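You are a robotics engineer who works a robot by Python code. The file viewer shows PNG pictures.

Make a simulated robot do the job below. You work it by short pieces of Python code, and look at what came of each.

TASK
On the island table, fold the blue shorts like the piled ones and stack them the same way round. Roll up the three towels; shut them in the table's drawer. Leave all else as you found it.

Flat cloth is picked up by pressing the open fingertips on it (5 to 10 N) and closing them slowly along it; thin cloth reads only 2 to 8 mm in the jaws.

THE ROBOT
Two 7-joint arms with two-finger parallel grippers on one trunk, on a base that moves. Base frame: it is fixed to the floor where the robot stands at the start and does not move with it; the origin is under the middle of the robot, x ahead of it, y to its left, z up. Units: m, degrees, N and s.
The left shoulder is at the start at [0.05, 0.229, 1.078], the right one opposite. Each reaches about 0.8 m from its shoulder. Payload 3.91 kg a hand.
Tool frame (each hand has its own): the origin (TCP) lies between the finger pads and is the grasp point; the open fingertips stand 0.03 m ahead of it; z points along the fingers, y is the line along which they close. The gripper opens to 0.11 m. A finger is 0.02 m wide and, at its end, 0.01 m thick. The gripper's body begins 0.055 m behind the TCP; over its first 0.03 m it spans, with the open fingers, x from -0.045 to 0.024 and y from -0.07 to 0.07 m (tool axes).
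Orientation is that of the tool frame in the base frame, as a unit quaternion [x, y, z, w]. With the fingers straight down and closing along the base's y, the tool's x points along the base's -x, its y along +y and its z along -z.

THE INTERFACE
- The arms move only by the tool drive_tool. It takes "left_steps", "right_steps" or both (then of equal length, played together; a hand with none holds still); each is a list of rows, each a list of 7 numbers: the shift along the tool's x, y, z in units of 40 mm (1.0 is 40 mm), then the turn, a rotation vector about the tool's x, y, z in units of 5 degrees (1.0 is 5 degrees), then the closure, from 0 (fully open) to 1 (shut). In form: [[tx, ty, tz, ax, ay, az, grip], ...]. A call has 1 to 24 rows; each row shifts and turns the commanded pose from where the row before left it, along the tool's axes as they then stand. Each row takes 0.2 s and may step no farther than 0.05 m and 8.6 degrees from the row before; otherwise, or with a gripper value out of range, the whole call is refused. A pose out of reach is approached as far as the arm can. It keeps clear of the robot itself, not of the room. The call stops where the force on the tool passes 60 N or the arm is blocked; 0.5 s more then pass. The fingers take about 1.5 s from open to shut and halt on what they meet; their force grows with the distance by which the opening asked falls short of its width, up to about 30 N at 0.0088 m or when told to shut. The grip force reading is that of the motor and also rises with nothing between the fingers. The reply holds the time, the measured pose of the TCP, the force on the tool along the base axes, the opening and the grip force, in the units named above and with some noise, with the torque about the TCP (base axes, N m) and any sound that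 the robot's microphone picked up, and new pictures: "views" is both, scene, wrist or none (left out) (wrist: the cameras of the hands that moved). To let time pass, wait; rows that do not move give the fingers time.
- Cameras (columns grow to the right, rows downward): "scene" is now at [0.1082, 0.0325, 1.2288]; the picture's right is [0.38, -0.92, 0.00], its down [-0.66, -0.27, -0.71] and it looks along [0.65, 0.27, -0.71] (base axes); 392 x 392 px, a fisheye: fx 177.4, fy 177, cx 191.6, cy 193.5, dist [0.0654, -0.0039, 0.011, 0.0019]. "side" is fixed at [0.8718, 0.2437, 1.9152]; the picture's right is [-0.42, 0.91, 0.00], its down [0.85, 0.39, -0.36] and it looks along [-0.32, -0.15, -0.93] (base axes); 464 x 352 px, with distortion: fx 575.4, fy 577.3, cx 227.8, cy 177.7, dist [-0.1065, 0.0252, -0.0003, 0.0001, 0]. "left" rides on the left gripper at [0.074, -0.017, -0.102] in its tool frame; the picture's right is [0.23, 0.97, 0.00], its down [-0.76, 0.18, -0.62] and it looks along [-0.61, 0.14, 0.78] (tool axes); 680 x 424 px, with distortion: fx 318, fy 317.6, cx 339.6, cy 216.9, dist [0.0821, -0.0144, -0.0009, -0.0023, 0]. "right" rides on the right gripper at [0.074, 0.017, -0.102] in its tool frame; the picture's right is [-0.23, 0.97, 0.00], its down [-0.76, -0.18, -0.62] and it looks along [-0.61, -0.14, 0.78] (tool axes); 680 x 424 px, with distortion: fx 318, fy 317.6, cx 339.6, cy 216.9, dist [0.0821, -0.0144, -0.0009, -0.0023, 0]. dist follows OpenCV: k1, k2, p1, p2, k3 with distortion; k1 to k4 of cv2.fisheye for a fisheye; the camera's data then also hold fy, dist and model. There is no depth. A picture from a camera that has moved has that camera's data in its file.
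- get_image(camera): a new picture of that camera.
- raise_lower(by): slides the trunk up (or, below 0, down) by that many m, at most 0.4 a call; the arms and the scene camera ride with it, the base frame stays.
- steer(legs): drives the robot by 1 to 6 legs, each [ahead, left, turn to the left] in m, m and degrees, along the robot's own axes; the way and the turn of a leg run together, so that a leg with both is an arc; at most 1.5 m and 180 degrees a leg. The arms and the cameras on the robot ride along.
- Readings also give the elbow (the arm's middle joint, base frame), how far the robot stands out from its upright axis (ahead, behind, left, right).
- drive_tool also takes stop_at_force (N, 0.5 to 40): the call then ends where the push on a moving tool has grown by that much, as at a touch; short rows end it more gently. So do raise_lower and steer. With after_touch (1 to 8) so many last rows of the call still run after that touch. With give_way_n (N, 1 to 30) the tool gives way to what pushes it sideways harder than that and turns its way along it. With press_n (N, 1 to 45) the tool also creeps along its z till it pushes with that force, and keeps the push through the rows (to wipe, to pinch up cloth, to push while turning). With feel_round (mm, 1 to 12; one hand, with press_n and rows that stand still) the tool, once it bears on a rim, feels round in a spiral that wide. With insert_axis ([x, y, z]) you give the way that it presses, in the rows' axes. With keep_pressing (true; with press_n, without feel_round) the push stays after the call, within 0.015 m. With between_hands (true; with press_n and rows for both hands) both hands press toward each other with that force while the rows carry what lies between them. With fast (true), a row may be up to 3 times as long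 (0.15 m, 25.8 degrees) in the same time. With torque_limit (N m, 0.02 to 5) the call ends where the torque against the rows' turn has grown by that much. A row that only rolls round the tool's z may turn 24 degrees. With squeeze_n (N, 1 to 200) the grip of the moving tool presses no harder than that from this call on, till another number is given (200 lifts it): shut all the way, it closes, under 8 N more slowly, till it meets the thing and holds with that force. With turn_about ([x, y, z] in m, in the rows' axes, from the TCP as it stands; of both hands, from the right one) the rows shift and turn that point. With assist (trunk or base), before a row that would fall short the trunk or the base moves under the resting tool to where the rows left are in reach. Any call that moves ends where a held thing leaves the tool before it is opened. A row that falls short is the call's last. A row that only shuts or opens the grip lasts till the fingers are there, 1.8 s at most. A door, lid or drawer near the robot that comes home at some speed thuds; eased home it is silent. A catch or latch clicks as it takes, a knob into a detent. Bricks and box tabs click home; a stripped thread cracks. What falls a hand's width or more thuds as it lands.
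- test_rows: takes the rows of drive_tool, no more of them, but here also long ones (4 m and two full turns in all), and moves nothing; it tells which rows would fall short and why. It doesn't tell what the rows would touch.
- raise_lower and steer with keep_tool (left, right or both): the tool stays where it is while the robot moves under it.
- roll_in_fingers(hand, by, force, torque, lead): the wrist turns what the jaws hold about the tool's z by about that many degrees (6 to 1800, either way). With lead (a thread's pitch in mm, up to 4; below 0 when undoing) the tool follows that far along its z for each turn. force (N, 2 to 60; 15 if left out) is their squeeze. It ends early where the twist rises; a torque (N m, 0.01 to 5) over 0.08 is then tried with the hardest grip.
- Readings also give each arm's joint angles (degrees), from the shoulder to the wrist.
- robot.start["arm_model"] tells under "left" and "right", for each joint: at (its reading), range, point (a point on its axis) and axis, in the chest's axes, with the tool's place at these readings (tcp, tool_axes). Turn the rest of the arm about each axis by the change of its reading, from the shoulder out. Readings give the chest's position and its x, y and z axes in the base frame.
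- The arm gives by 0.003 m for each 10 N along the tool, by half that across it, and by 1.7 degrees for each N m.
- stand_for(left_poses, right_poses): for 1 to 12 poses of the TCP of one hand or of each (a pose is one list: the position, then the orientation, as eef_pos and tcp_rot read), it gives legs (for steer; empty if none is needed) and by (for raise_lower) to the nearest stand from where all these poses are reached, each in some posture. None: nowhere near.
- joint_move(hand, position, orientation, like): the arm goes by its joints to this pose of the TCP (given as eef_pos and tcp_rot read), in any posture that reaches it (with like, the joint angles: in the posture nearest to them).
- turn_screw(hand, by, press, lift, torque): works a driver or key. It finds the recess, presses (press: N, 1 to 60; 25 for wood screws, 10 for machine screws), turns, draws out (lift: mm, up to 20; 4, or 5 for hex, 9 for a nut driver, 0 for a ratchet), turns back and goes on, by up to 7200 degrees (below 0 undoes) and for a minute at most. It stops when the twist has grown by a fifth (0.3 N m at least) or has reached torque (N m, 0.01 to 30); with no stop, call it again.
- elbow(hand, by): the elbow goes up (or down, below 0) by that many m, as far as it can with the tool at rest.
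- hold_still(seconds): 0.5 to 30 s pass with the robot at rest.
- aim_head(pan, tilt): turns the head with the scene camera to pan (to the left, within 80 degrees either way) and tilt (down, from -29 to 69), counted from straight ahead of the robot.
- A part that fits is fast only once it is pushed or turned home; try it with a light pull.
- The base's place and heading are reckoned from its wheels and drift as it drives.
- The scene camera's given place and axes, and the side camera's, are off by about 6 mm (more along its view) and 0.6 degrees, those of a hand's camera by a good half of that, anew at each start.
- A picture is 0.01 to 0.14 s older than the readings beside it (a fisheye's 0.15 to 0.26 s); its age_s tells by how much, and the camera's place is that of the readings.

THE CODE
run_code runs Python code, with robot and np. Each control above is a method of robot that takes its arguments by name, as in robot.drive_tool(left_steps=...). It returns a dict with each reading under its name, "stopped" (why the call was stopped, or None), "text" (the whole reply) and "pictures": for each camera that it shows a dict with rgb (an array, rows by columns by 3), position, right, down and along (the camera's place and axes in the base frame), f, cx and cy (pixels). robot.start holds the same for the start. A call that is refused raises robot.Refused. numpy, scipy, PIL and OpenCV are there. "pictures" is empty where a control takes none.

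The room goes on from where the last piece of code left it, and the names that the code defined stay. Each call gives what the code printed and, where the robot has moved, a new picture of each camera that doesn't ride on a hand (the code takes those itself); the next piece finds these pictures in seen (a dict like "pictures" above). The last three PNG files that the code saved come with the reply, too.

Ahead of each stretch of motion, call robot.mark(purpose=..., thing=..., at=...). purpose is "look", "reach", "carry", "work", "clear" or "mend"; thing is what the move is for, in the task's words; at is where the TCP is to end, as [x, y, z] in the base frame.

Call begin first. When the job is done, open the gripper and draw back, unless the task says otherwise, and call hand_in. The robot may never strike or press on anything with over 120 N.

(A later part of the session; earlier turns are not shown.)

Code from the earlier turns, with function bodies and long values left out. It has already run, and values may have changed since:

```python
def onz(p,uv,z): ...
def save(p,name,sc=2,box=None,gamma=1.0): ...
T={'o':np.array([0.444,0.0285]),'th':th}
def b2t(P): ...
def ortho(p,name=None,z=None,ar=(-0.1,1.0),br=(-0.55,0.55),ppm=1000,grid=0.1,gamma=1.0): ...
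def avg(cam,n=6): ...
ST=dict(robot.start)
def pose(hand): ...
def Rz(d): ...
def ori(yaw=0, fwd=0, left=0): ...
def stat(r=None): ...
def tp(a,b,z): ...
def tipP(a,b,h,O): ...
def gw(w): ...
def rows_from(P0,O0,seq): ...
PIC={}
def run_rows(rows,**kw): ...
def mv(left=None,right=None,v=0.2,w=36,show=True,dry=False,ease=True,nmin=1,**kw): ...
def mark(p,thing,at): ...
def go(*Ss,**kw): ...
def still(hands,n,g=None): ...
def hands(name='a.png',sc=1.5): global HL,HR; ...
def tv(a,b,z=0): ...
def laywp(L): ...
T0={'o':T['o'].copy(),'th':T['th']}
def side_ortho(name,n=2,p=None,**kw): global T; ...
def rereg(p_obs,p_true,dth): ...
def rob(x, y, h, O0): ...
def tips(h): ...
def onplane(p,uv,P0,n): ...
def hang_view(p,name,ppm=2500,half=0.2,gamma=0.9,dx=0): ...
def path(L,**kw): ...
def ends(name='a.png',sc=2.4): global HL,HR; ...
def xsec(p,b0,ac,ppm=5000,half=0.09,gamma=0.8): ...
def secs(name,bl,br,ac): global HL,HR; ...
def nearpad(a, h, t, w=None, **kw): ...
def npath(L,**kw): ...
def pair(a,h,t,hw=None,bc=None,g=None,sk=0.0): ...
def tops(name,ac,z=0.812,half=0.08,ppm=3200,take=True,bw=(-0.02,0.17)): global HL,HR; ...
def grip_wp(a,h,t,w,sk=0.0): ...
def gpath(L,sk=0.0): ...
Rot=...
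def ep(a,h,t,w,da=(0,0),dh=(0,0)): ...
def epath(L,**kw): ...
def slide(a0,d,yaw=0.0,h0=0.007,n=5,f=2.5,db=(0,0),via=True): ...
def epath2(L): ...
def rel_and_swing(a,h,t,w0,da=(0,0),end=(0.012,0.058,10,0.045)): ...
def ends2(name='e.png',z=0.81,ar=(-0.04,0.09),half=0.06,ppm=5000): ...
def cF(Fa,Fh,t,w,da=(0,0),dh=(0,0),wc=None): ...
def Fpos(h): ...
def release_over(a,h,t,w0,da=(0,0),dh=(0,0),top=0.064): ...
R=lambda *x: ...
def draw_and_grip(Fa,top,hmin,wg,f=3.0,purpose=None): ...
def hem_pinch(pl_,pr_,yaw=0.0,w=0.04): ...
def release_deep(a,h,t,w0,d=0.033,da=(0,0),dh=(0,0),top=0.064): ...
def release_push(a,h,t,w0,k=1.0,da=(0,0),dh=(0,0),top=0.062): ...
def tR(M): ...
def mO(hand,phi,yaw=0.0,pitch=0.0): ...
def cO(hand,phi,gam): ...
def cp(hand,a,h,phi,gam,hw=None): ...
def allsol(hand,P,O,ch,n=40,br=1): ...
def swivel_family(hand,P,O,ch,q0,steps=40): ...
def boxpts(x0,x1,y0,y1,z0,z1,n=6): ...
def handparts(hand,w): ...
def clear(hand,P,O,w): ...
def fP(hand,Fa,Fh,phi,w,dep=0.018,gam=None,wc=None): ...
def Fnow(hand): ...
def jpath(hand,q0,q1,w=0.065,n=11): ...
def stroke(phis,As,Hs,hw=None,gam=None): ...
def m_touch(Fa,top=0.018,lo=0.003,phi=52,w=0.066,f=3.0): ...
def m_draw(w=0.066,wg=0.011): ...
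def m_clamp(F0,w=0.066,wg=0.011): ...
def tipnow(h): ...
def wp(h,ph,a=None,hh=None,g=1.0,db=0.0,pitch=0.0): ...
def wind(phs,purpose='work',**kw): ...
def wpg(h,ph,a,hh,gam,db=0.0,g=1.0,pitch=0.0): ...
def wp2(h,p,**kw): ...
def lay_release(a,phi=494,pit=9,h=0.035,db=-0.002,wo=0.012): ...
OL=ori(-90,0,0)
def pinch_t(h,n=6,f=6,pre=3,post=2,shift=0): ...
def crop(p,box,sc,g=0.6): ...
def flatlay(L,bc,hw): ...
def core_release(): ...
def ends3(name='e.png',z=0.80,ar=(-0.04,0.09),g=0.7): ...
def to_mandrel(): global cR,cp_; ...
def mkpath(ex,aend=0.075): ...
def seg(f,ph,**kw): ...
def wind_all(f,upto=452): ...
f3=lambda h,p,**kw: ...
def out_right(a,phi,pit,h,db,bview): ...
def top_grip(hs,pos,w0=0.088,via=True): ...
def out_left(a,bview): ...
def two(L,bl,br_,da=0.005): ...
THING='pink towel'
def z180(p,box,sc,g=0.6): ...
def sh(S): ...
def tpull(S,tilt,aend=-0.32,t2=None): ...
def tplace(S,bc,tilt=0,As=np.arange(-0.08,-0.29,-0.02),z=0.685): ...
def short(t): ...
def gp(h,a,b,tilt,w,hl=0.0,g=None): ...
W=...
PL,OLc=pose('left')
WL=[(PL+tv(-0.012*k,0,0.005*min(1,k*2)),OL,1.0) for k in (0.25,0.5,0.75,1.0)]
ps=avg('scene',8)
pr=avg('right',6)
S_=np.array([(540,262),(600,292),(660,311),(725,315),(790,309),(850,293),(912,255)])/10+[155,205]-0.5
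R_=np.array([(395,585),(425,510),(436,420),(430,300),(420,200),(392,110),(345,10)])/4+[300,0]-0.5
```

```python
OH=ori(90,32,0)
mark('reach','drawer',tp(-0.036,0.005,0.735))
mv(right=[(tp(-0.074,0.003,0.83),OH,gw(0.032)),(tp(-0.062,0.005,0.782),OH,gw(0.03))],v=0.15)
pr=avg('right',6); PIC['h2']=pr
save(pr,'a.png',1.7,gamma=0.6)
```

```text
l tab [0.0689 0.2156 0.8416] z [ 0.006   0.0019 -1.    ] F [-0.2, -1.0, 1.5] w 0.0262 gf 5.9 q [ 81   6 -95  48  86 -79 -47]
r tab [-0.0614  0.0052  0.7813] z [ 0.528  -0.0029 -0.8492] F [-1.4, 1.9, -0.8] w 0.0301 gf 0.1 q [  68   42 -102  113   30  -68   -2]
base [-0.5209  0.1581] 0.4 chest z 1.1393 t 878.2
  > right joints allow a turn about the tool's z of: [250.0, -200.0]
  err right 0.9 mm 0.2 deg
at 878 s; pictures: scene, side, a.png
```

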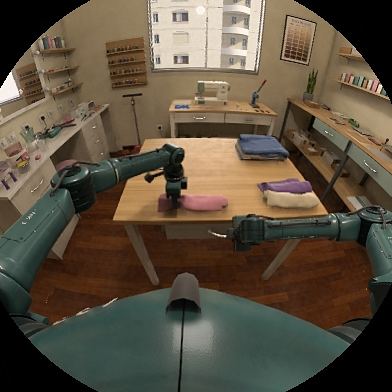

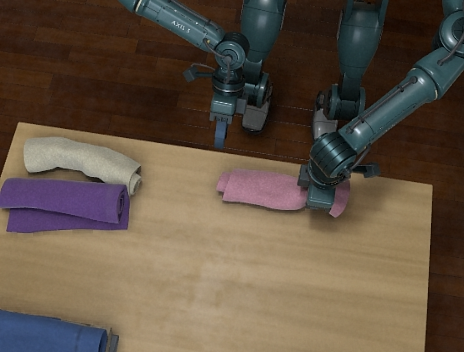

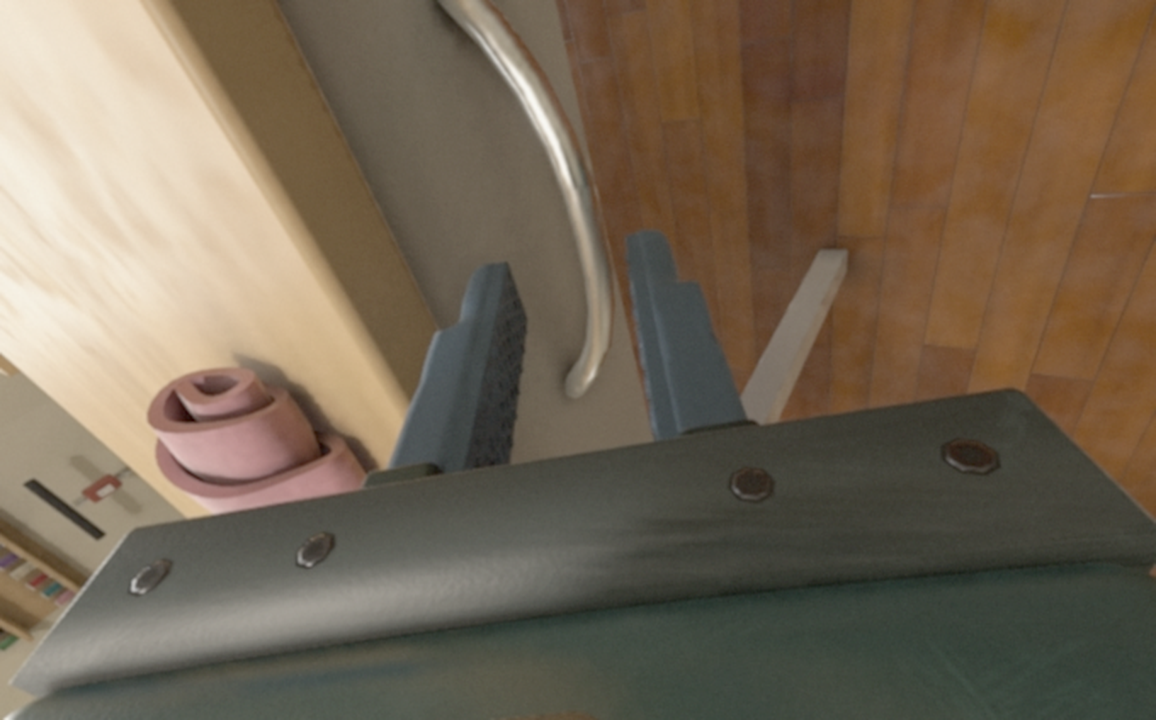

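```python
R2=np.array([(575,388),(594,345),(598,280),(582,205),(556,140),(520,75),(480,25),(452,2)])/1.7-0.5
for z in (0.70,0.71,0.72,0.73,0.74):
    B=b2t(onz(PIC['h1'],R_,z)); C=b2t(onz(PIC['h2'],R2,z))
    print(z,'h1',np.round(B[:,:2],3).tolist()); print('    h2',np.round(C[:,:2],3).tolist())
print('edge',b2t(onz(PIC['h2'],np.array([(160,0),(400,405)])/1.7-0.5,0.797)))
print('top underside',[np.round(b2t(onz(PIC['h2'],np.array([(275,0),(435,320)])/1.7-0.5,z))[:,:2],3).tolist() for z in (0.77,0.775,0.78)])
print('face bottom',[np.round(b2t(onz(PIC['h2'],np.array([(558,0),(640,380)])/1.7-0.5,z))[:,:2],3).tolist() for z in (0.65,0.66,0.67,0.68)])
```

```text
0.7 h1 [[0.002, 0.088], [-0.009, 0.066], [-0.014, 0.043], [-0.015, 0.015], [-0.015, -0.005], [-0.01, -0.023], [-0.001, -0.041]]
    h2 [[0.018, 0.109], [-0.001, 0.077], [-0.012, 0.04], [-0.013, 0.008], [-0.009, -0.015], [-0.0, -0.036], [0.01, -0.051], [0.019, -0.059]]
0.71 h1 [[-0.004, 0.082], [-0.014, 0.061], [-0.019, 0.038], [-0.02, 0.012], [-0.02, -0.008], [-0.015, -0.025], [-0.007, -0.042]]
    h2 [[0.009, 0.098], [-0.009, 0.067], [-0.02, 0.034], [-0.021, 0.003], [-0.016, -0.019], [-0.009, -0.038], [0.001, -0.053], [0.01, -0.059]]
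0.72 h1 [[-0.009, 0.076], [-0.02, 0.056], [-0.025, 0.034], [-0.025, 0.008], [-0.025, -0.011], [-0.021, -0.027], [-0.013, -0.044]]
    h2 [[-0.0, 0.086], [-0.018, 0.058], [-0.027, 0.027], [-0.028, -0.001], [-0.024, -0.022], [-0.017, -0.04], [-0.007, -0.054], [0.0, -0.06]]
0.73 h1 [[-0.015, 0.07], [-0.025, 0.05], [-0.03, 0.03], [-0.031, 0.005], [-0.03, -0.013], [-0.026, -0.029], [-0.018, -0.045]]
    h2 [[-0.01, 0.075], [-0.026, 0.049], [-0.035, 0.02], [-0.035, -0.006], [-0.032, -0.025], [-0.025, -0.042], [-0.016, -0.055], [-0.009, -0.061]]
0.74 h1 [[-0.021, 0.064], [-0.031, 0.045], [-0.035, 0.025], [-0.036, 0.002], [-0.035, -0.016], [-0.031, -0.031], [-0.024, -0.046]]
    h2 [[-0.019, 0.064], [-0.034, 0.04], [-0.042, 0.013], [-0.043, -0.011], [-0.039, -0.029], [-0.033, -0.044], [-0.025, -0.056], [-0.019, -0.061]]
edge [[-0.0059 -0.0733  0.797 ]
 [-0.0024  0.026   0.797 ]]
top underside [[[0.003, -0.07], [0.002, 0.014]], [[-0.004, -0.07], [-0.005, 0.01]], [[-0.012, -0.07], [-0.013, 0.005]]]
face bottom [[[0.013, -0.049], [0.012, 0.144]], [[0.006, -0.05], [0.005, 0.134]], [[-0.001, -0.051], [-0.002, 0.123]], [[-0.008, -0.052], [-0.009, 0.113]]]
at 878 s; pictures: none, as the robot has not moved
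```

```python
OH=ori(90,38,0)
PH=tp(-0.036,0.012,0.725)
mark('reach','drawer',PH)
mv(right=[(PH-0.022*OH[:,2],OH,gw(0.027))],v=0.08,show=False)
r=mv(right=[(PH,OH,gw(0.026))],v=0.04,ease=False,stop_at_force=6)
pr=avg('right',4); PIC['h3']=pr
save(pr,'a.png',1.7,gamma=0.6)
```

```text
l tab [0.0689 0.2155 0.8416] z [ 0.006   0.0019 -1.    ] F [0.0, -0.8, 1.3] w 0.0262 gf 5.5 q [ 81   6 -95  48  86 -79 -47]
r tab [-0.036   0.0123  0.7251] z [ 0.6144 -0.0017 -0.789 ] F [-1.6, 2.3, -0.5] w 0.0272 gf 0.1 q [  60   37 -103  101   16  -62    3]
base [-0.5209  0.1581] 0.4 chest z 1.1393 t 880.8
  > right joints allow a turn about the tool's z of: [240.0, -210.0]
  err right 0.3 mm 0.2 deg
at 881 s; pictures: scene, side, a.png
```

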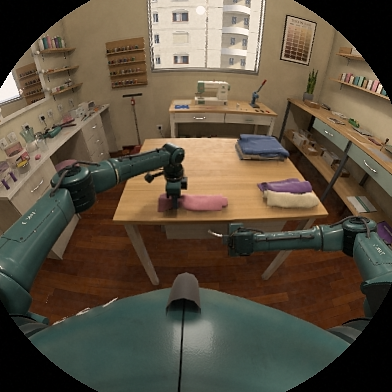

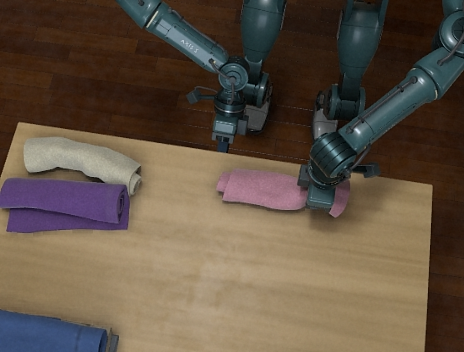

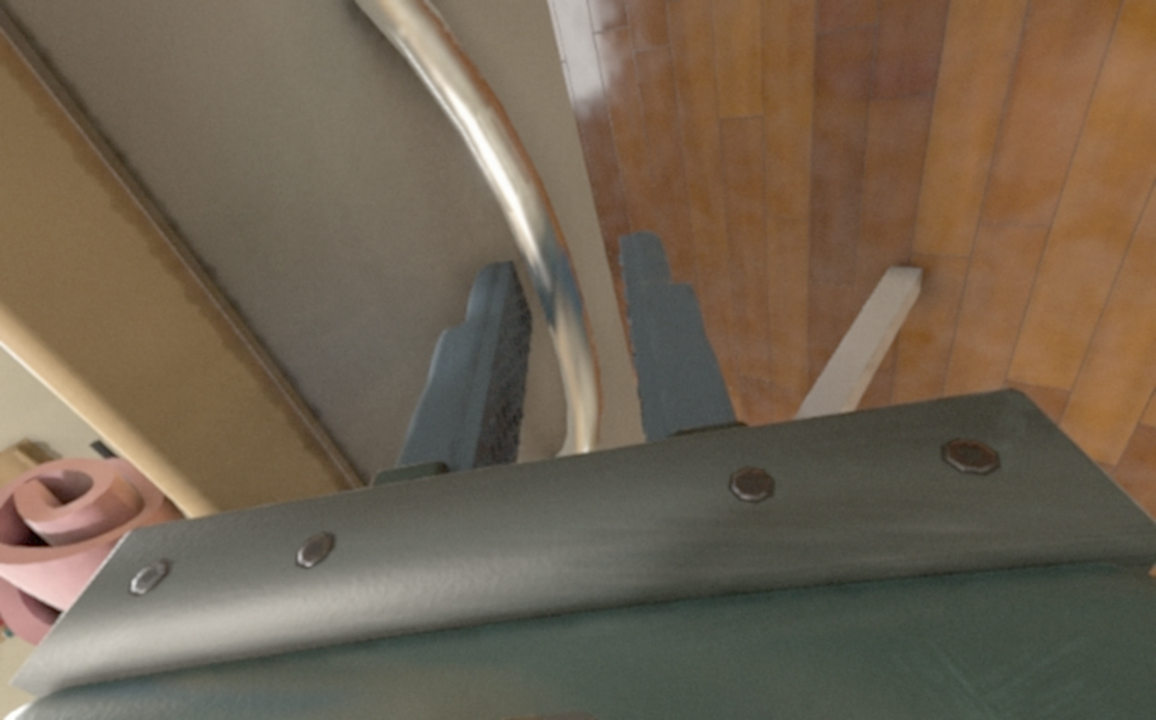

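```python
R3=np.array([(583,445),(578,370),(556,290),(525,205),(480,120),(430,45),(392,2)])/1.7-0.5
for z in (0.70,0.71,0.72,0.73):
    C=b2t(onz(PIC['h2'],R2,z)); D=b2t(onz(PIC['h3'],R3,z))
    print(z,'h2',np.round(C[:,:2],3).tolist()); print('    h3',np.round(D[:,:2],3).tolist())
print('edge',b2t(onz(PIC['h3'],np.array([(0,328),(200,505)])/1.7-0.5,0.797)))
print('face top',[np.round(b2t(onz(PIC['h3'],np.array([(25,0),(365,480)])/1.7-0.5,z))[:,:2],3).tolist() for z in (0.765,0.77,0.775)])
print('face bottom',[np.round(b2t(onz(PIC['h3'],np.array([(548,0),(630,380)])/1.7-0.5,z))[:,:2],3).tolist() for z in (0.65,0.66,0.67,0.68)])
```

```text
0.7 h2 [[0.018, 0.109], [-0.001, 0.077], [-0.012, 0.04], [-0.013, 0.008], [-0.009, -0.015], [-0.0, -0.036], [0.01, -0.051], [0.019, -0.059]]
    h3 [[0.003, 0.088], [-0.007, 0.047], [-0.008, 0.015], [-0.006, -0.011], [0.001, -0.032], [0.01, -0.049], [0.018, -0.058]]
0.71 h2 [[0.009, 0.098], [-0.009, 0.067], [-0.02, 0.034], [-0.021, 0.003], [-0.016, -0.019], [-0.009, -0.038], [0.001, -0.053], [0.01, -0.059]]
    h3 [[-0.009, 0.072], [-0.018, 0.035], [-0.019, 0.007], [-0.017, -0.016], [-0.011, -0.035], [-0.003, -0.05], [0.004, -0.058]]
0.72 h2 [[-0.0, 0.086], [-0.018, 0.058], [-0.027, 0.027], [-0.028, -0.001], [-0.024, -0.022], [-0.017, -0.04], [-0.007, -0.054], [0.0, -0.06]]
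    h3 [[-0.022, 0.057], [-0.029, 0.024], [-0.03, -0.001], [-0.029, -0.021], [-0.023, -0.038], [-0.016, -0.051], [-0.01, -0.059]]
0.73 h2 [[-0.01, 0.075], [-0.026, 0.049], [-0.035, 0.02], [-0.035, -0.006], [-0.032, -0.025], [-0.025, -0.042], [-0.016, -0.055], [-0.009, -0.061]]
    h3 [[-0.034, 0.041], [-0.041, 0.012], [-0.041, -0.009], [-0.04, -0.027], [-0.035, -0.041], [-0.029, -0.053], [-0.024, -0.059]]
edge [[ 0.0106 -0.0329  0.797 ]
 [ 0.0154  0.0159  0.797 ]]
face top [[[0.013, -0.07], [0.029, 0.051]], [[-0.008, -0.068], [0.005, 0.032]], [[-0.029, -0.067], [-0.019, 0.013]]]
face bottom [[[0.015, -0.048], [0.017, 0.1]], [[0.006, -0.049], [0.008, 0.089]], [[-0.003, -0.05], [-0.001, 0.077]], [[-0.012, -0.051], [-0.01, 0.066]]]
at 881 s; pictures: none, as the robot has not moved
```

```python
PH2=PH+tv(0.788,0,0.616)*0.0025
mark('work','drawer',PH2+tv(-0.25,0,0))
run_rows({'right':rows_from(*pose('right'),[(PH2,OH,gw(0.018))])+[[0,0,0,0,0,0,1.0]]},squeeze_n=200); stat()
r=mv(right=[(PH2+tv(-0.025,0,0),OH,1.0)],v=0.03,ease=False,stop_at_force=35)
```

```text
l tab [0.0689 0.2156 0.8415] z [ 0.006   0.0019 -1.    ] F [0.0, -1.0, 1.4] w 0.0262 gf 6.5 q [ 81   6 -95  48  86 -79 -47]
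r tab [-0.0334  0.0114  0.727 ] z [ 0.6257 -0.0052 -0.78  ] F [-0.1, 2.9, 0.7] w 0.0128 gf 29.6 q [  60   37 -103  101   15  -62    3]
base [-0.5209  0.1581] 0.4 chest z 1.1393 t 881.5
l tab [0.0688 0.2155 0.8415] z [ 0.006   0.0019 -1.    ] F [0.3, -1.0, 1.3] w 0.0262 gf 6.0 q [ 81   6 -95  48  86 -79 -47]
r tab [-0.0571  0.0103  0.7274] z [ 0.6218 -0.0037 -0.7831] F [2.2, 1.7, 2.8] w 0.0125 gf 30.0 q [  59   39 -104  105   13  -64    5]
base [-0.5211  0.1582] 0.4 chest z 1.1394 t 883.0
  > right joints allow a turn about the tool's z of: [240.0, -210.0]
  err right 2.7 mm 0.7 deg
at 883 s; pictures: scene, side
```

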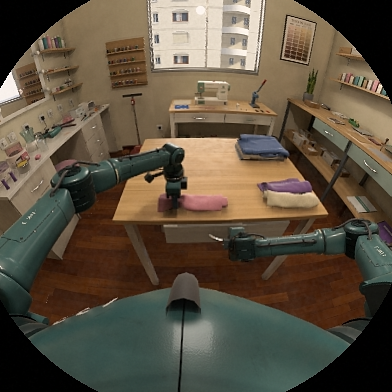

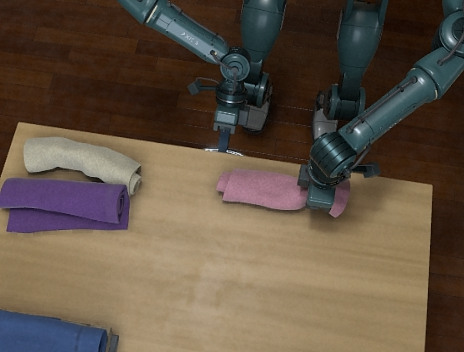

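```python
P,O=pose('right')
r=mv(right=[(P+tv(-0.14,0,0),O,1.0)],v=0.09,give_way_n=5)
pp=avg('side',5); save(pp,'d.png',3,(60,20,400,240),gamma=0.6)
ps=avg('scene',5); save(ps,'c.png',6,(110,190,330,300),gamma=0.7)
pr=avg('right',4); save({'rgb':pr['rgb'][::-1,::-1]},'a.png',1.5,gamma=0.6)
```

```text
l tab [0.069  0.2155 0.8416] z [ 0.006   0.0019 -1.    ] F [0.0, -0.6, 1.4] w 0.0262 gf 5.9 q [ 81   6 -95  48  86 -79 -47]
r tab [-0.1982  0.0064  0.7285] z [ 0.6171 -0.0043 -0.7868] F [3.4, -1.5, -2.2] w 0.0122 gf 29.6 q [  48   45 -109  126   -4  -81   12]
base [-0.5209  0.1581] 0.4 chest z 1.1393 t 885.3
  > right joints allow a turn about the tool's z of: [230.0, -210.0]
  err right 4.2 mm 2.0 deg
at 885 s; pictures: scene, side, d.png, c.png, a.png
```

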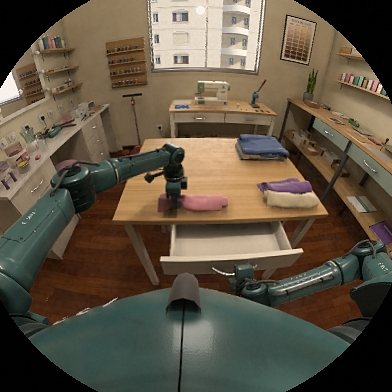

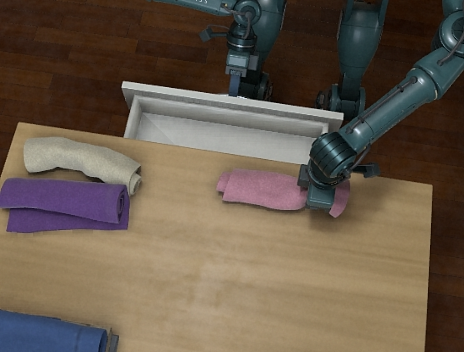

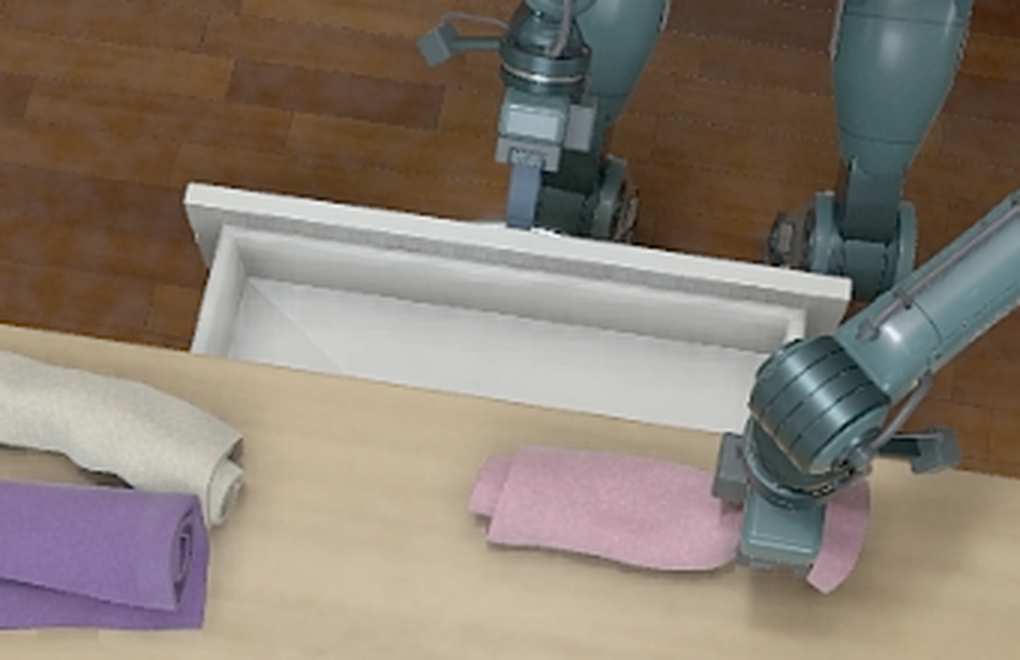

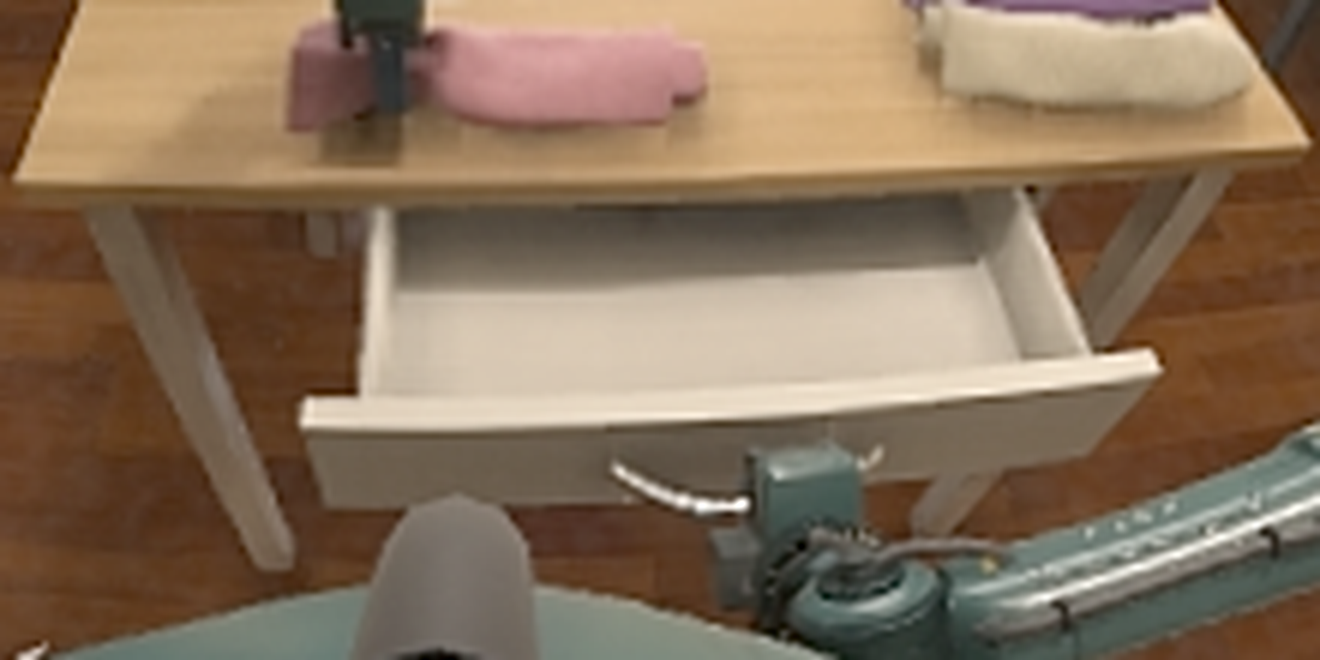

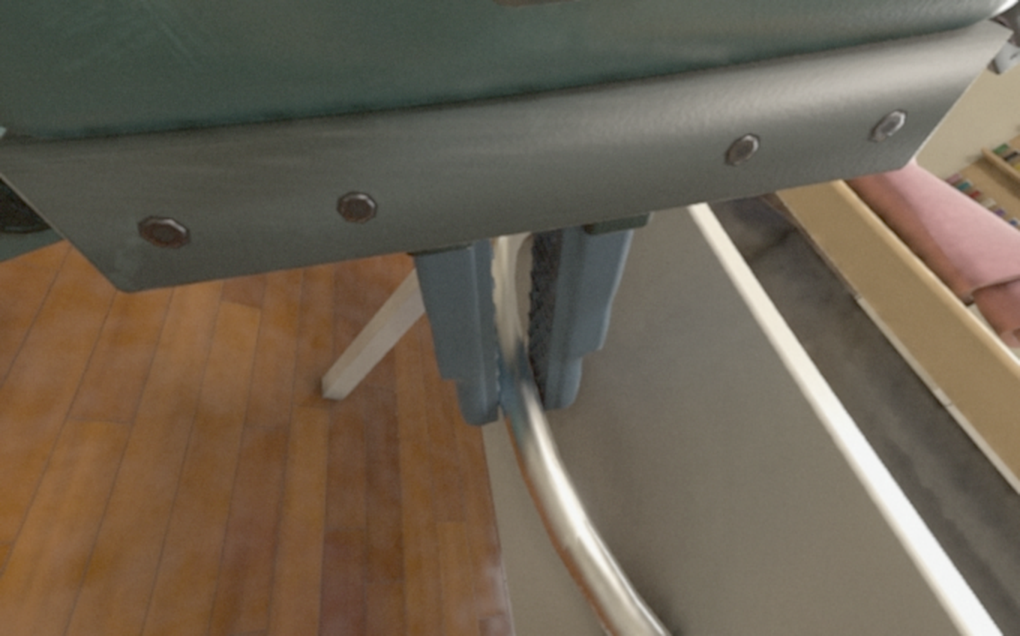

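```python
Sd=lambda x,y: np.array([x/3+60-0.33,y/3+20-0.33])
Sc=lambda x,y: np.array([x/6+110-0.42,y/6+190-0.42])
def b2t0(P):
    global T
    Tc=T;T=T0
    try: return b2t(P)
    finally: T=Tc
print('side cam',b2t0(pp['position']))
for nm,uv,zs in [('panel top outer R',Sd(188,184),(0.77,)),('panel top inner R',Sd(186,200),(0.77,)),('panel top outer L',Sd(851,281),(0.77,)),('panel top inner L',Sd(849,296),(0.77,)),
   ('box top inner corner R',Sd(236,238),(0.74,0.75,0.76)),('box top inner corner L',Sd(790,320),(0.74,0.75,0.76)),('box top outer corner R',Sd(223,224),(0.74,0.75,0.76)),('floor corner R',Sd(247,277),(0.66,0.67,0.68)),('floor edge L',Sd(770,352),(0.66,0.67,0.68)),('floor R at table',Sd(228,358),(0.66,0.67,0.68))]:
    print(nm,[np.round(b2t0(onz(pp,uv,z))[0],3).tolist() for z in zs])
for nm,uv,zs in [('edge',Sc(600,182),(0.8,)),('back floor R',Sc(980,262),(0.66,0.67,0.68)),('back floor L',Sc(395,290),(0.66,0.67,0.68)),('floor R front',Sc(1020,358),(0.66,0.67,0.68)),('wall top inner R',Sc(1080,350),(0.74,0.75,0.76)),('wall top inner R back',Sc(1005,192),(0.74,0.75,0.76)),('wall top inner L',Sc(378,395),(0.74,0.75,0.76)),('panel top inner L',Sc(303,397),(0.77,)),('panel top inner R',Sc(1150,350),(0.77,))]:
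    print('scene',nm,[np.round(b2t(onz(ps,uv,z))[0],3).tolist() for z in zs])
save(ps,'c.png',10,(165,212,305,262),gamma=0.6)
```

```text
side cam [0.4692 0.0956 1.9152]
panel top outer R [[-0.156, -0.253, 0.77]]
panel top inner R [[-0.142, -0.252, 0.77]]
panel top outer L [[-0.156, 0.254, 0.77]]
panel top inner L [[-0.144, 0.253, 0.77]]
box top inner corner R [[-0.132, -0.214, 0.74], [-0.127, -0.212, 0.75], [-0.121, -0.209, 0.76]]
box top inner corner L [[-0.132, 0.215, 0.74], [-0.127, 0.214, 0.75], [-0.122, 0.213, 0.76]]
box top outer corner R [[-0.142, -0.227, 0.74], [-0.137, -0.224, 0.75], [-0.132, -0.222, 0.76]]
floor corner R [[-0.139, -0.219, 0.66], [-0.134, -0.216, 0.67], [-0.129, -0.214, 0.68]]
floor edge L [[-0.142, 0.21, 0.66], [-0.137, 0.209, 0.67], [-0.132, 0.208, 0.68]]
floor R at table [[-0.065, -0.218, 0.66], [-0.061, -0.215, 0.67], [-0.057, -0.213, 0.68]]
scene edge [[0.006, 0.094, 0.8]]
scene back floor R [[0.034, -0.21, 0.66], [0.027, -0.204, 0.67], [0.02, -0.199, 0.68]]
scene back floor L [[0.022, 0.227, 0.66], [0.015, 0.226, 0.67], [0.008, 0.225, 0.68]]
scene floor R front [[-0.051, -0.216, 0.66], [-0.057, -0.21, 0.67], [-0.062, -0.204, 0.68]]
scene wall top inner R [[-0.094, -0.213, 0.74], [-0.099, -0.206, 0.75], [-0.105, -0.199, 0.76]]
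scene wall top inner R back [[0.038, -0.202, 0.74], [0.03, -0.196, 0.75], [0.022, -0.189, 0.76]]
scene wall top inner L [[-0.105, 0.224, 0.74], [-0.111, 0.223, 0.75], [-0.116, 0.222, 0.76]]
scene panel top inner L [[-0.124, 0.262, 0.77]]
scene panel top inner R [[-0.115, -0.241, 0.77]]
at 885 s; pictures: c.png
```

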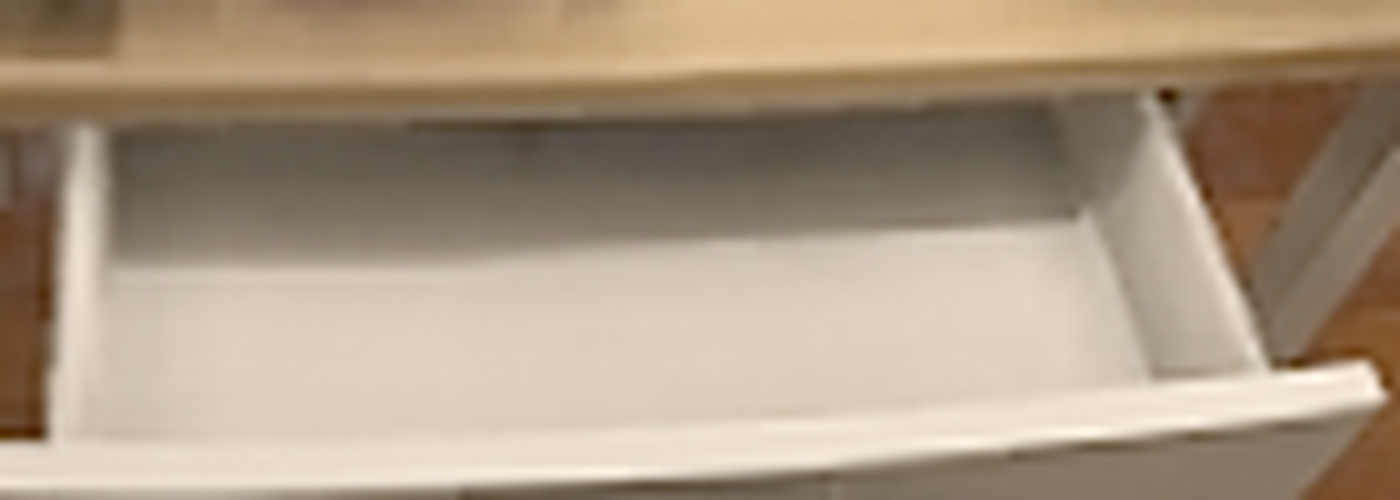

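```python
rereg((0.0,0.014),(0.0,0.0),1.2); stat()
P,O=pose('right'); bar=P+0.016*O[:,2]
W=[]
for da,tl in ((-0.03,36),(-0.06,30),(-0.09,24),(-0.12,18)):
    Ok=Rot.from_rotvec(tv(0,1,0)*np.radians(38-tl)).as_matrix()@O
    W.append((bar+tv(da,-0.001+0.005*da,0.0)-0.016*Ok[:,2],Ok,1.0))
print([np.round(Rz(-np.degrees(T['th']))@w[1][:,2],2) for w in W])
r=mv(right=W,dry=True,v=0.05)
if 'every row' in r['text']:
    mark('work','drawer',W[-1][0])
    r=mv(right=W,v=0.04,ease=False,stop_at_force=14)
```

```text
l tab [0.0732 0.2    0.8416] z [ 0.0061  0.0018 -1.    ] F [0.0, -0.6, 1.4] w 0.0262 gf 5.9 q [ 81   6 -95  48  86 -79 -47]
r tab [-0.1983 -0.0034  0.7285] z [ 0.6169 -0.0172 -0.7868] F [3.4, -1.5, -2.2] w 0.0122 gf 29.6 q [  48   45 -109  126   -4  -81   12]
base [-0.5178  0.155 ] -0.8 chest z 1.1393 t 885.3
[array([ 0.59, -0.02, -0.81]), array([ 0.5 , -0.02, -0.87]), array([ 0.41, -0.02, -0.91]), array([ 0.31, -0.02, -0.95])]
13 rows: every row is in reach
STOPPED stopped in row 15 (right hand): the force on the tool changed by as much as was asked; the commanded pose now lies on the row's line, as far along as the tool got
l tab [0.073  0.2001 0.8415] z [ 0.0061  0.0018 -1.    ] F [-0.1, -0.8, 1.4] w 0.0262 gf 5.7 q [ 81   6 -95  48  86 -79 -47]
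r tab [-0.3006 -0.0044  0.7335] z [ 0.354  -0.0114 -0.9352] F [2.5, 0.2, -0.6] w 0.0122 gf 30.5 q [  43   48 -110  137    7  -86   10]
base [-0.5179  0.155 ] -0.8 chest z 1.1393 t 890.6
  > right joints allow a turn about the tool's z of: [60.0, -210.0]
  > stopped in row 15 (right hand): the force on the tool changed by as much as was asked; the commanded pose now lies on the row's line, as far along as the tool got
  err right 13.1 mm 2.7 deg
at 891 s; pictures: scene, side
```

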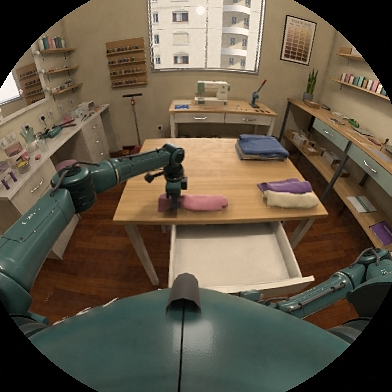

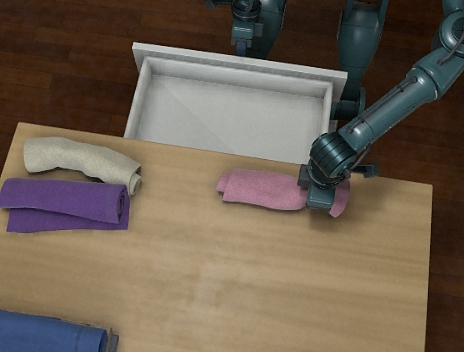

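```python
pp=avg('side',6)
side_ortho('s.png',p=pp,z=0.675,ar=(-0.34,0.0),br=(-0.3,0.3),ppm=2000,grid=0.02,gamma=0.9)
side_ortho('t.png',p=pp,z=0.82,ar=(-0.04,0.26),br=(-0.48,0.32),ppm=1700,grid=0.02,gamma=0.8)
P,O=pose('right')
W=[(P-0.03*O[:,2],O,gw(0.028)),(P-0.075*O[:,2]+tv(0.012,0.002,0),ori(90,16,0),gw(0.04)),(tipP(-0.17,0.03,0.045,ori(90,10,0)),ori(90,10,0),gw(0.065)),(tipP(-0.02,0.06,0.08,ori(90,6,0)),ori(90,6,0),gw(0.09)),(tipP(0.065,0.07,0.075,ori(90,6,0)),ori(90,6,0),gw(0.1))]
r=mv(right=W,dry=True,v=0.2)
```

```text
15 rows: right hand would fall short: row 3, 4, 5 (row 3: joint 4 at its end (1 is at the shoulder); short by 0.01 m and 1.0 degrees; another posture of the arm reaches the last pose; with assist the robot looks for a place from which the rows are in reach)
at 891 s; pictures: scene, side, s.png, t.png
```

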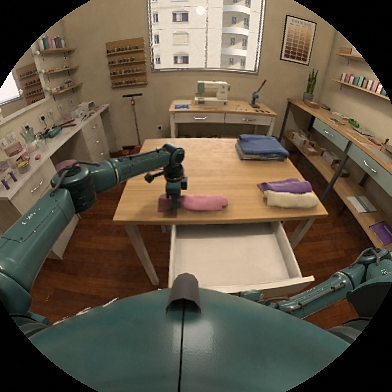

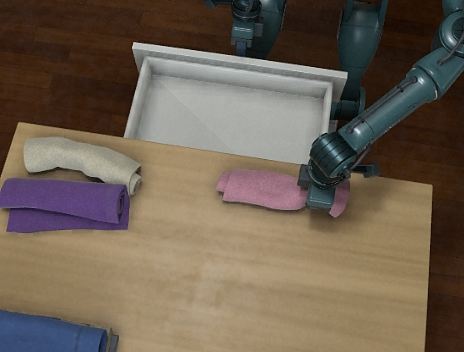

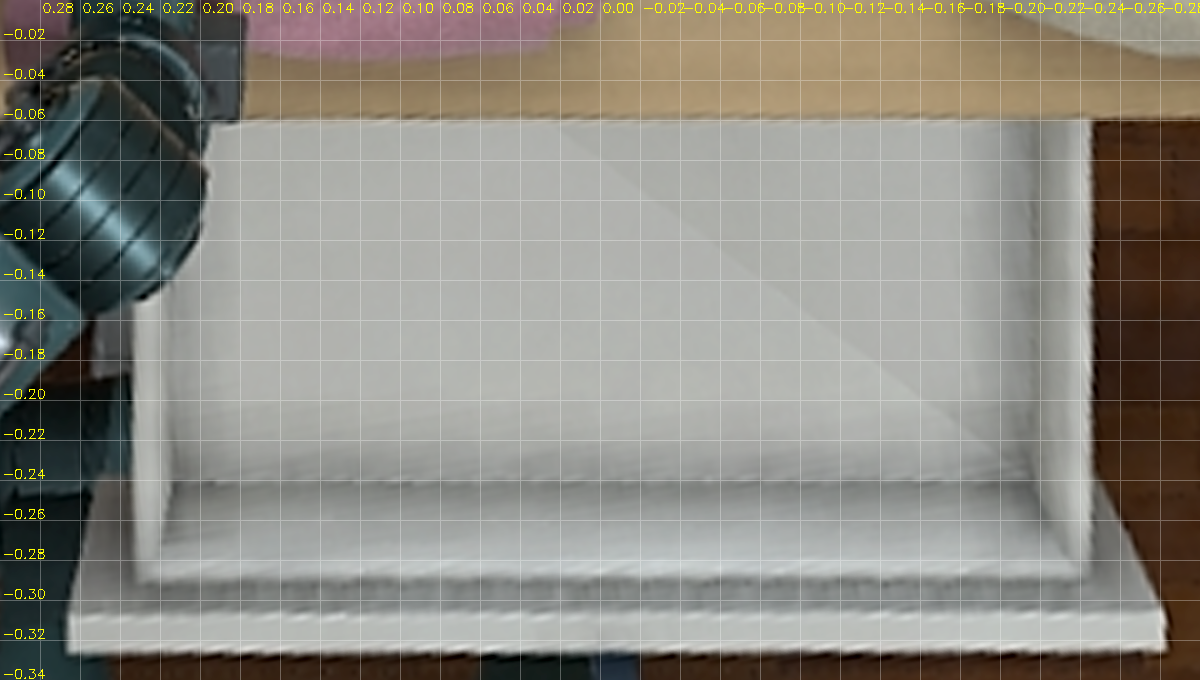

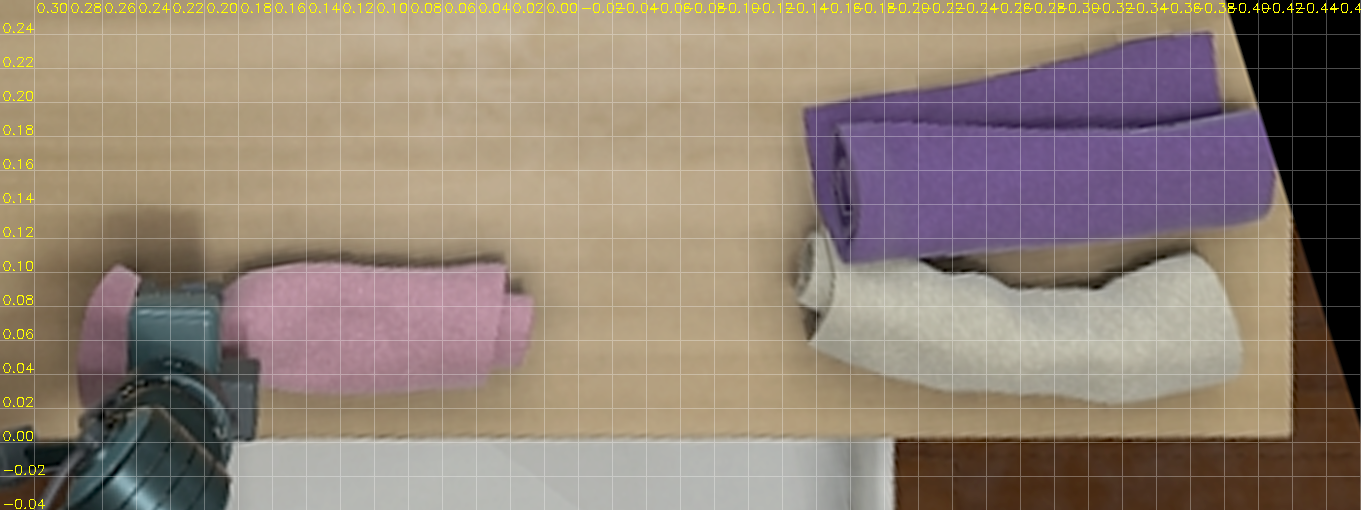

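```python
P,O=pose('right')
o=lambda t:ori(90,t,0)
W=[(P-0.026*O[:,2],O,gw(0.026)),(tipP(-0.302,0.0,-0.045,o(10)),o(10),gw(0.026)),(tipP(-0.292,0.005,-0.012,o(3)),o(3),gw(0.03)),(tipP(-0.22,0.015,0.02,o(3)),o(3),gw(0.05)),(tipP(-0.05,0.05,0.07,o(6)),o(6),gw(0.085)),(tipP(0.066,0.065,0.07,o(6)),o(6),gw(0.1))]
r=mv(right=W,dry=True,v=0.2)
if 'every row' in r['text']:
    mark('clear','drawer',W[2][0])
    run_rows(still(['right'],1,gw(0.026)))
    mv(right=W[:3],v=0.12,show=False)
    mark('reach',THING,W[-1][0])
    mv(right=W[3:],v=0.22)
    pr=avg('right',4); save({'rgb':pr['rgb'][::-1,::-1]},'a.png',1.5,gamma=0.6)
    ortho(pr,'b.png',z=0.815,ar=(-0.02,0.15),br=(-0.02,0.16),ppm=5000,grid=0.01,gamma=0.6)
```

```text
15 rows: every row is in reach
  err right 39.1 mm 8.2 deg
l tab [0.0731 0.1999 0.8419] z [ 0.0061  0.0018 -1.    ] F [-0.2, -0.7, 1.1] w 0.0262 gf 6.3 q [ 81   6 -95  48  86 -80 -47]
r tab [0.0633 0.0632 0.8986] z [ 0.1022 -0.0056 -0.9947] F [0.1, 0.4, -0.7] w 0.1002 gf 0.0 q [ 78  15 -79  66  72 -89 -42]
base [-0.5178  0.155 ] -0.8 chest z 1.1388 t 895.0
  > right joints allow a turn about the tool's z of: [220.0, -130.0]
  err right 2.2 mm 0.4 deg
at 895 s; pictures: scene, side, a.png, b.png
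```

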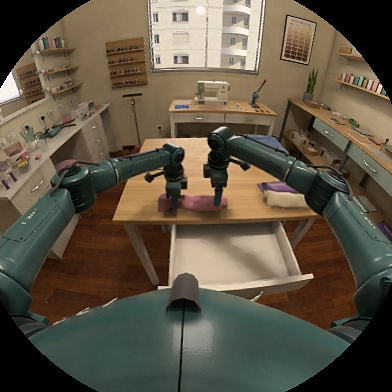

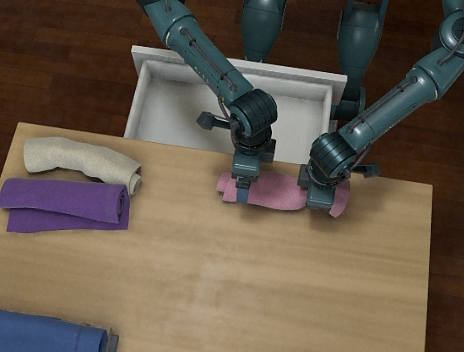

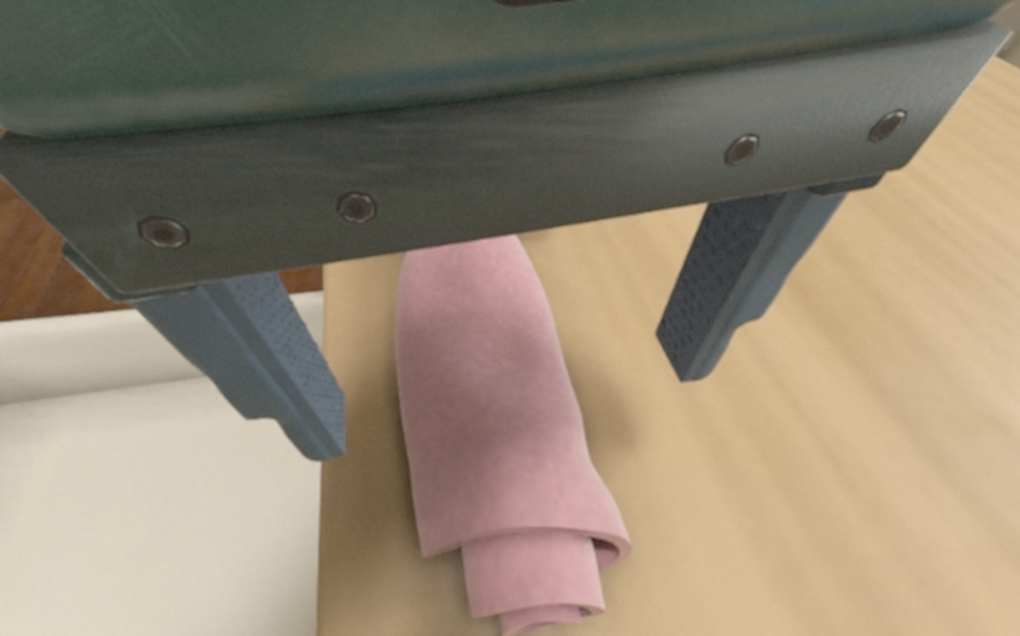

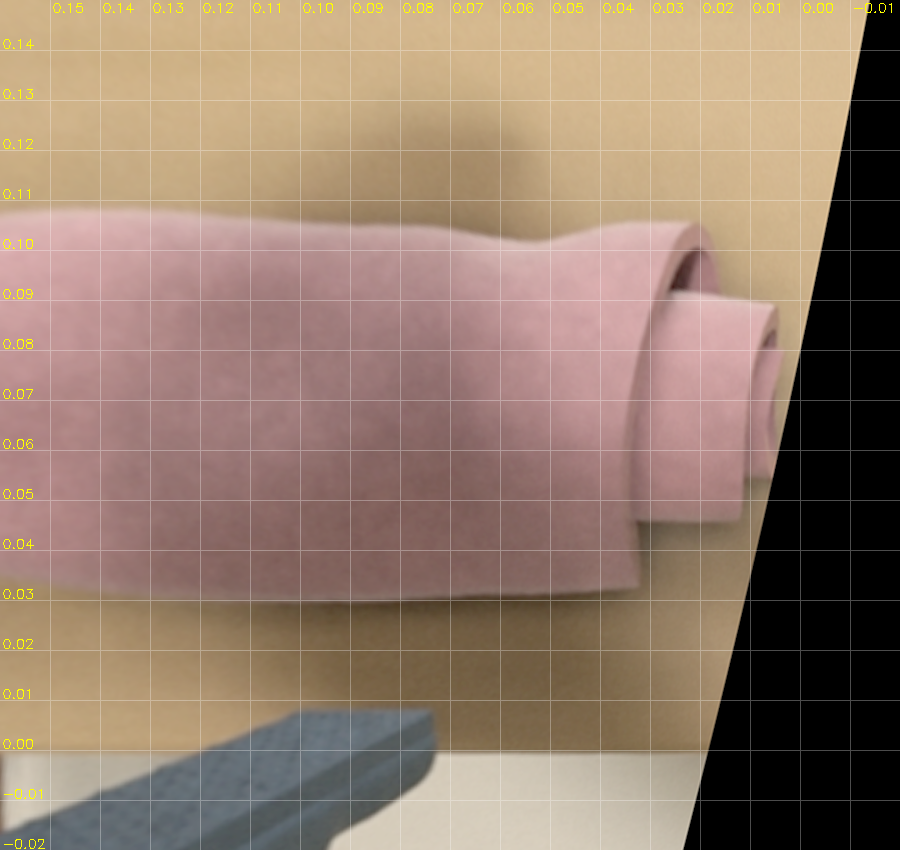

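```python
print([k for k in ST if 'stopped' in k or 'short' in k or 'sound' in k or 'heard' in k]); 
pp=avg('side',6)
side_ortho('s.png',p=pp,z=0.675,ar=(-0.34,0.0),br=(-0.3,0.3),ppm=2000,grid=0.02,gamma=0.9)
W=[gp('right',0.067,0.068,6,0.096,0.035),gp('right',0.067,0.07,6,0.092,0.0)]
mark('reach',THING,W[-1][0])
r=mv(right=W,v=0.11,show=False); print(r['stopped'])
W=[gp('right',0.068,0.07,8,0.076),gp('right',0.072,0.07,10,0.06),gp('right',0.074,0.07,7,0.047),gp('right',0.074,0.07,3,0.036),gp('right',0.074,0.07,0,0.03)]
mark('work',THING,W[-1][0])
rows=rows_from(*pose('right'),W)+[[0,0,0,0,0,0,1.0]]
r=run_rows({'right':rows},squeeze_n=9); stat(r)
hands('a.png',1.2)
```

```text
['stopped', 'stopped in row 4 (left hand)', 'stopped in row 4 (right hand)', 'stopped in row 5 (right hand)', 'stopped in row 2 (left hand)', 'stopped in row 6 (right hand)', 'stopped in row 1 (left hand)', 'stopped in row 15 (right hand)']
None
l tab [0.0729 0.1999 0.842 ] z [ 0.0061  0.0018 -1.    ] F [0.3, -1.1, 1.1] w 0.0262 gf 5.6 q [ 81   6 -95  48  86 -79 -47]
r tab [0.0737 0.0703 0.8328] z [-0.0012  0.0016 -1.    ] F [-0.5, 1.5, 1.5] w 0.0269 gf 6.5 q [ 74   7 -80  48  73 -85 -51]
base [-0.5178  0.155 ] -0.8 chest z 1.1393 t 901.6
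  > right joints allow a turn about the tool's z of: [230.0, -120.0]
at 902 s; pictures: scene, side, s.png, a.png
```

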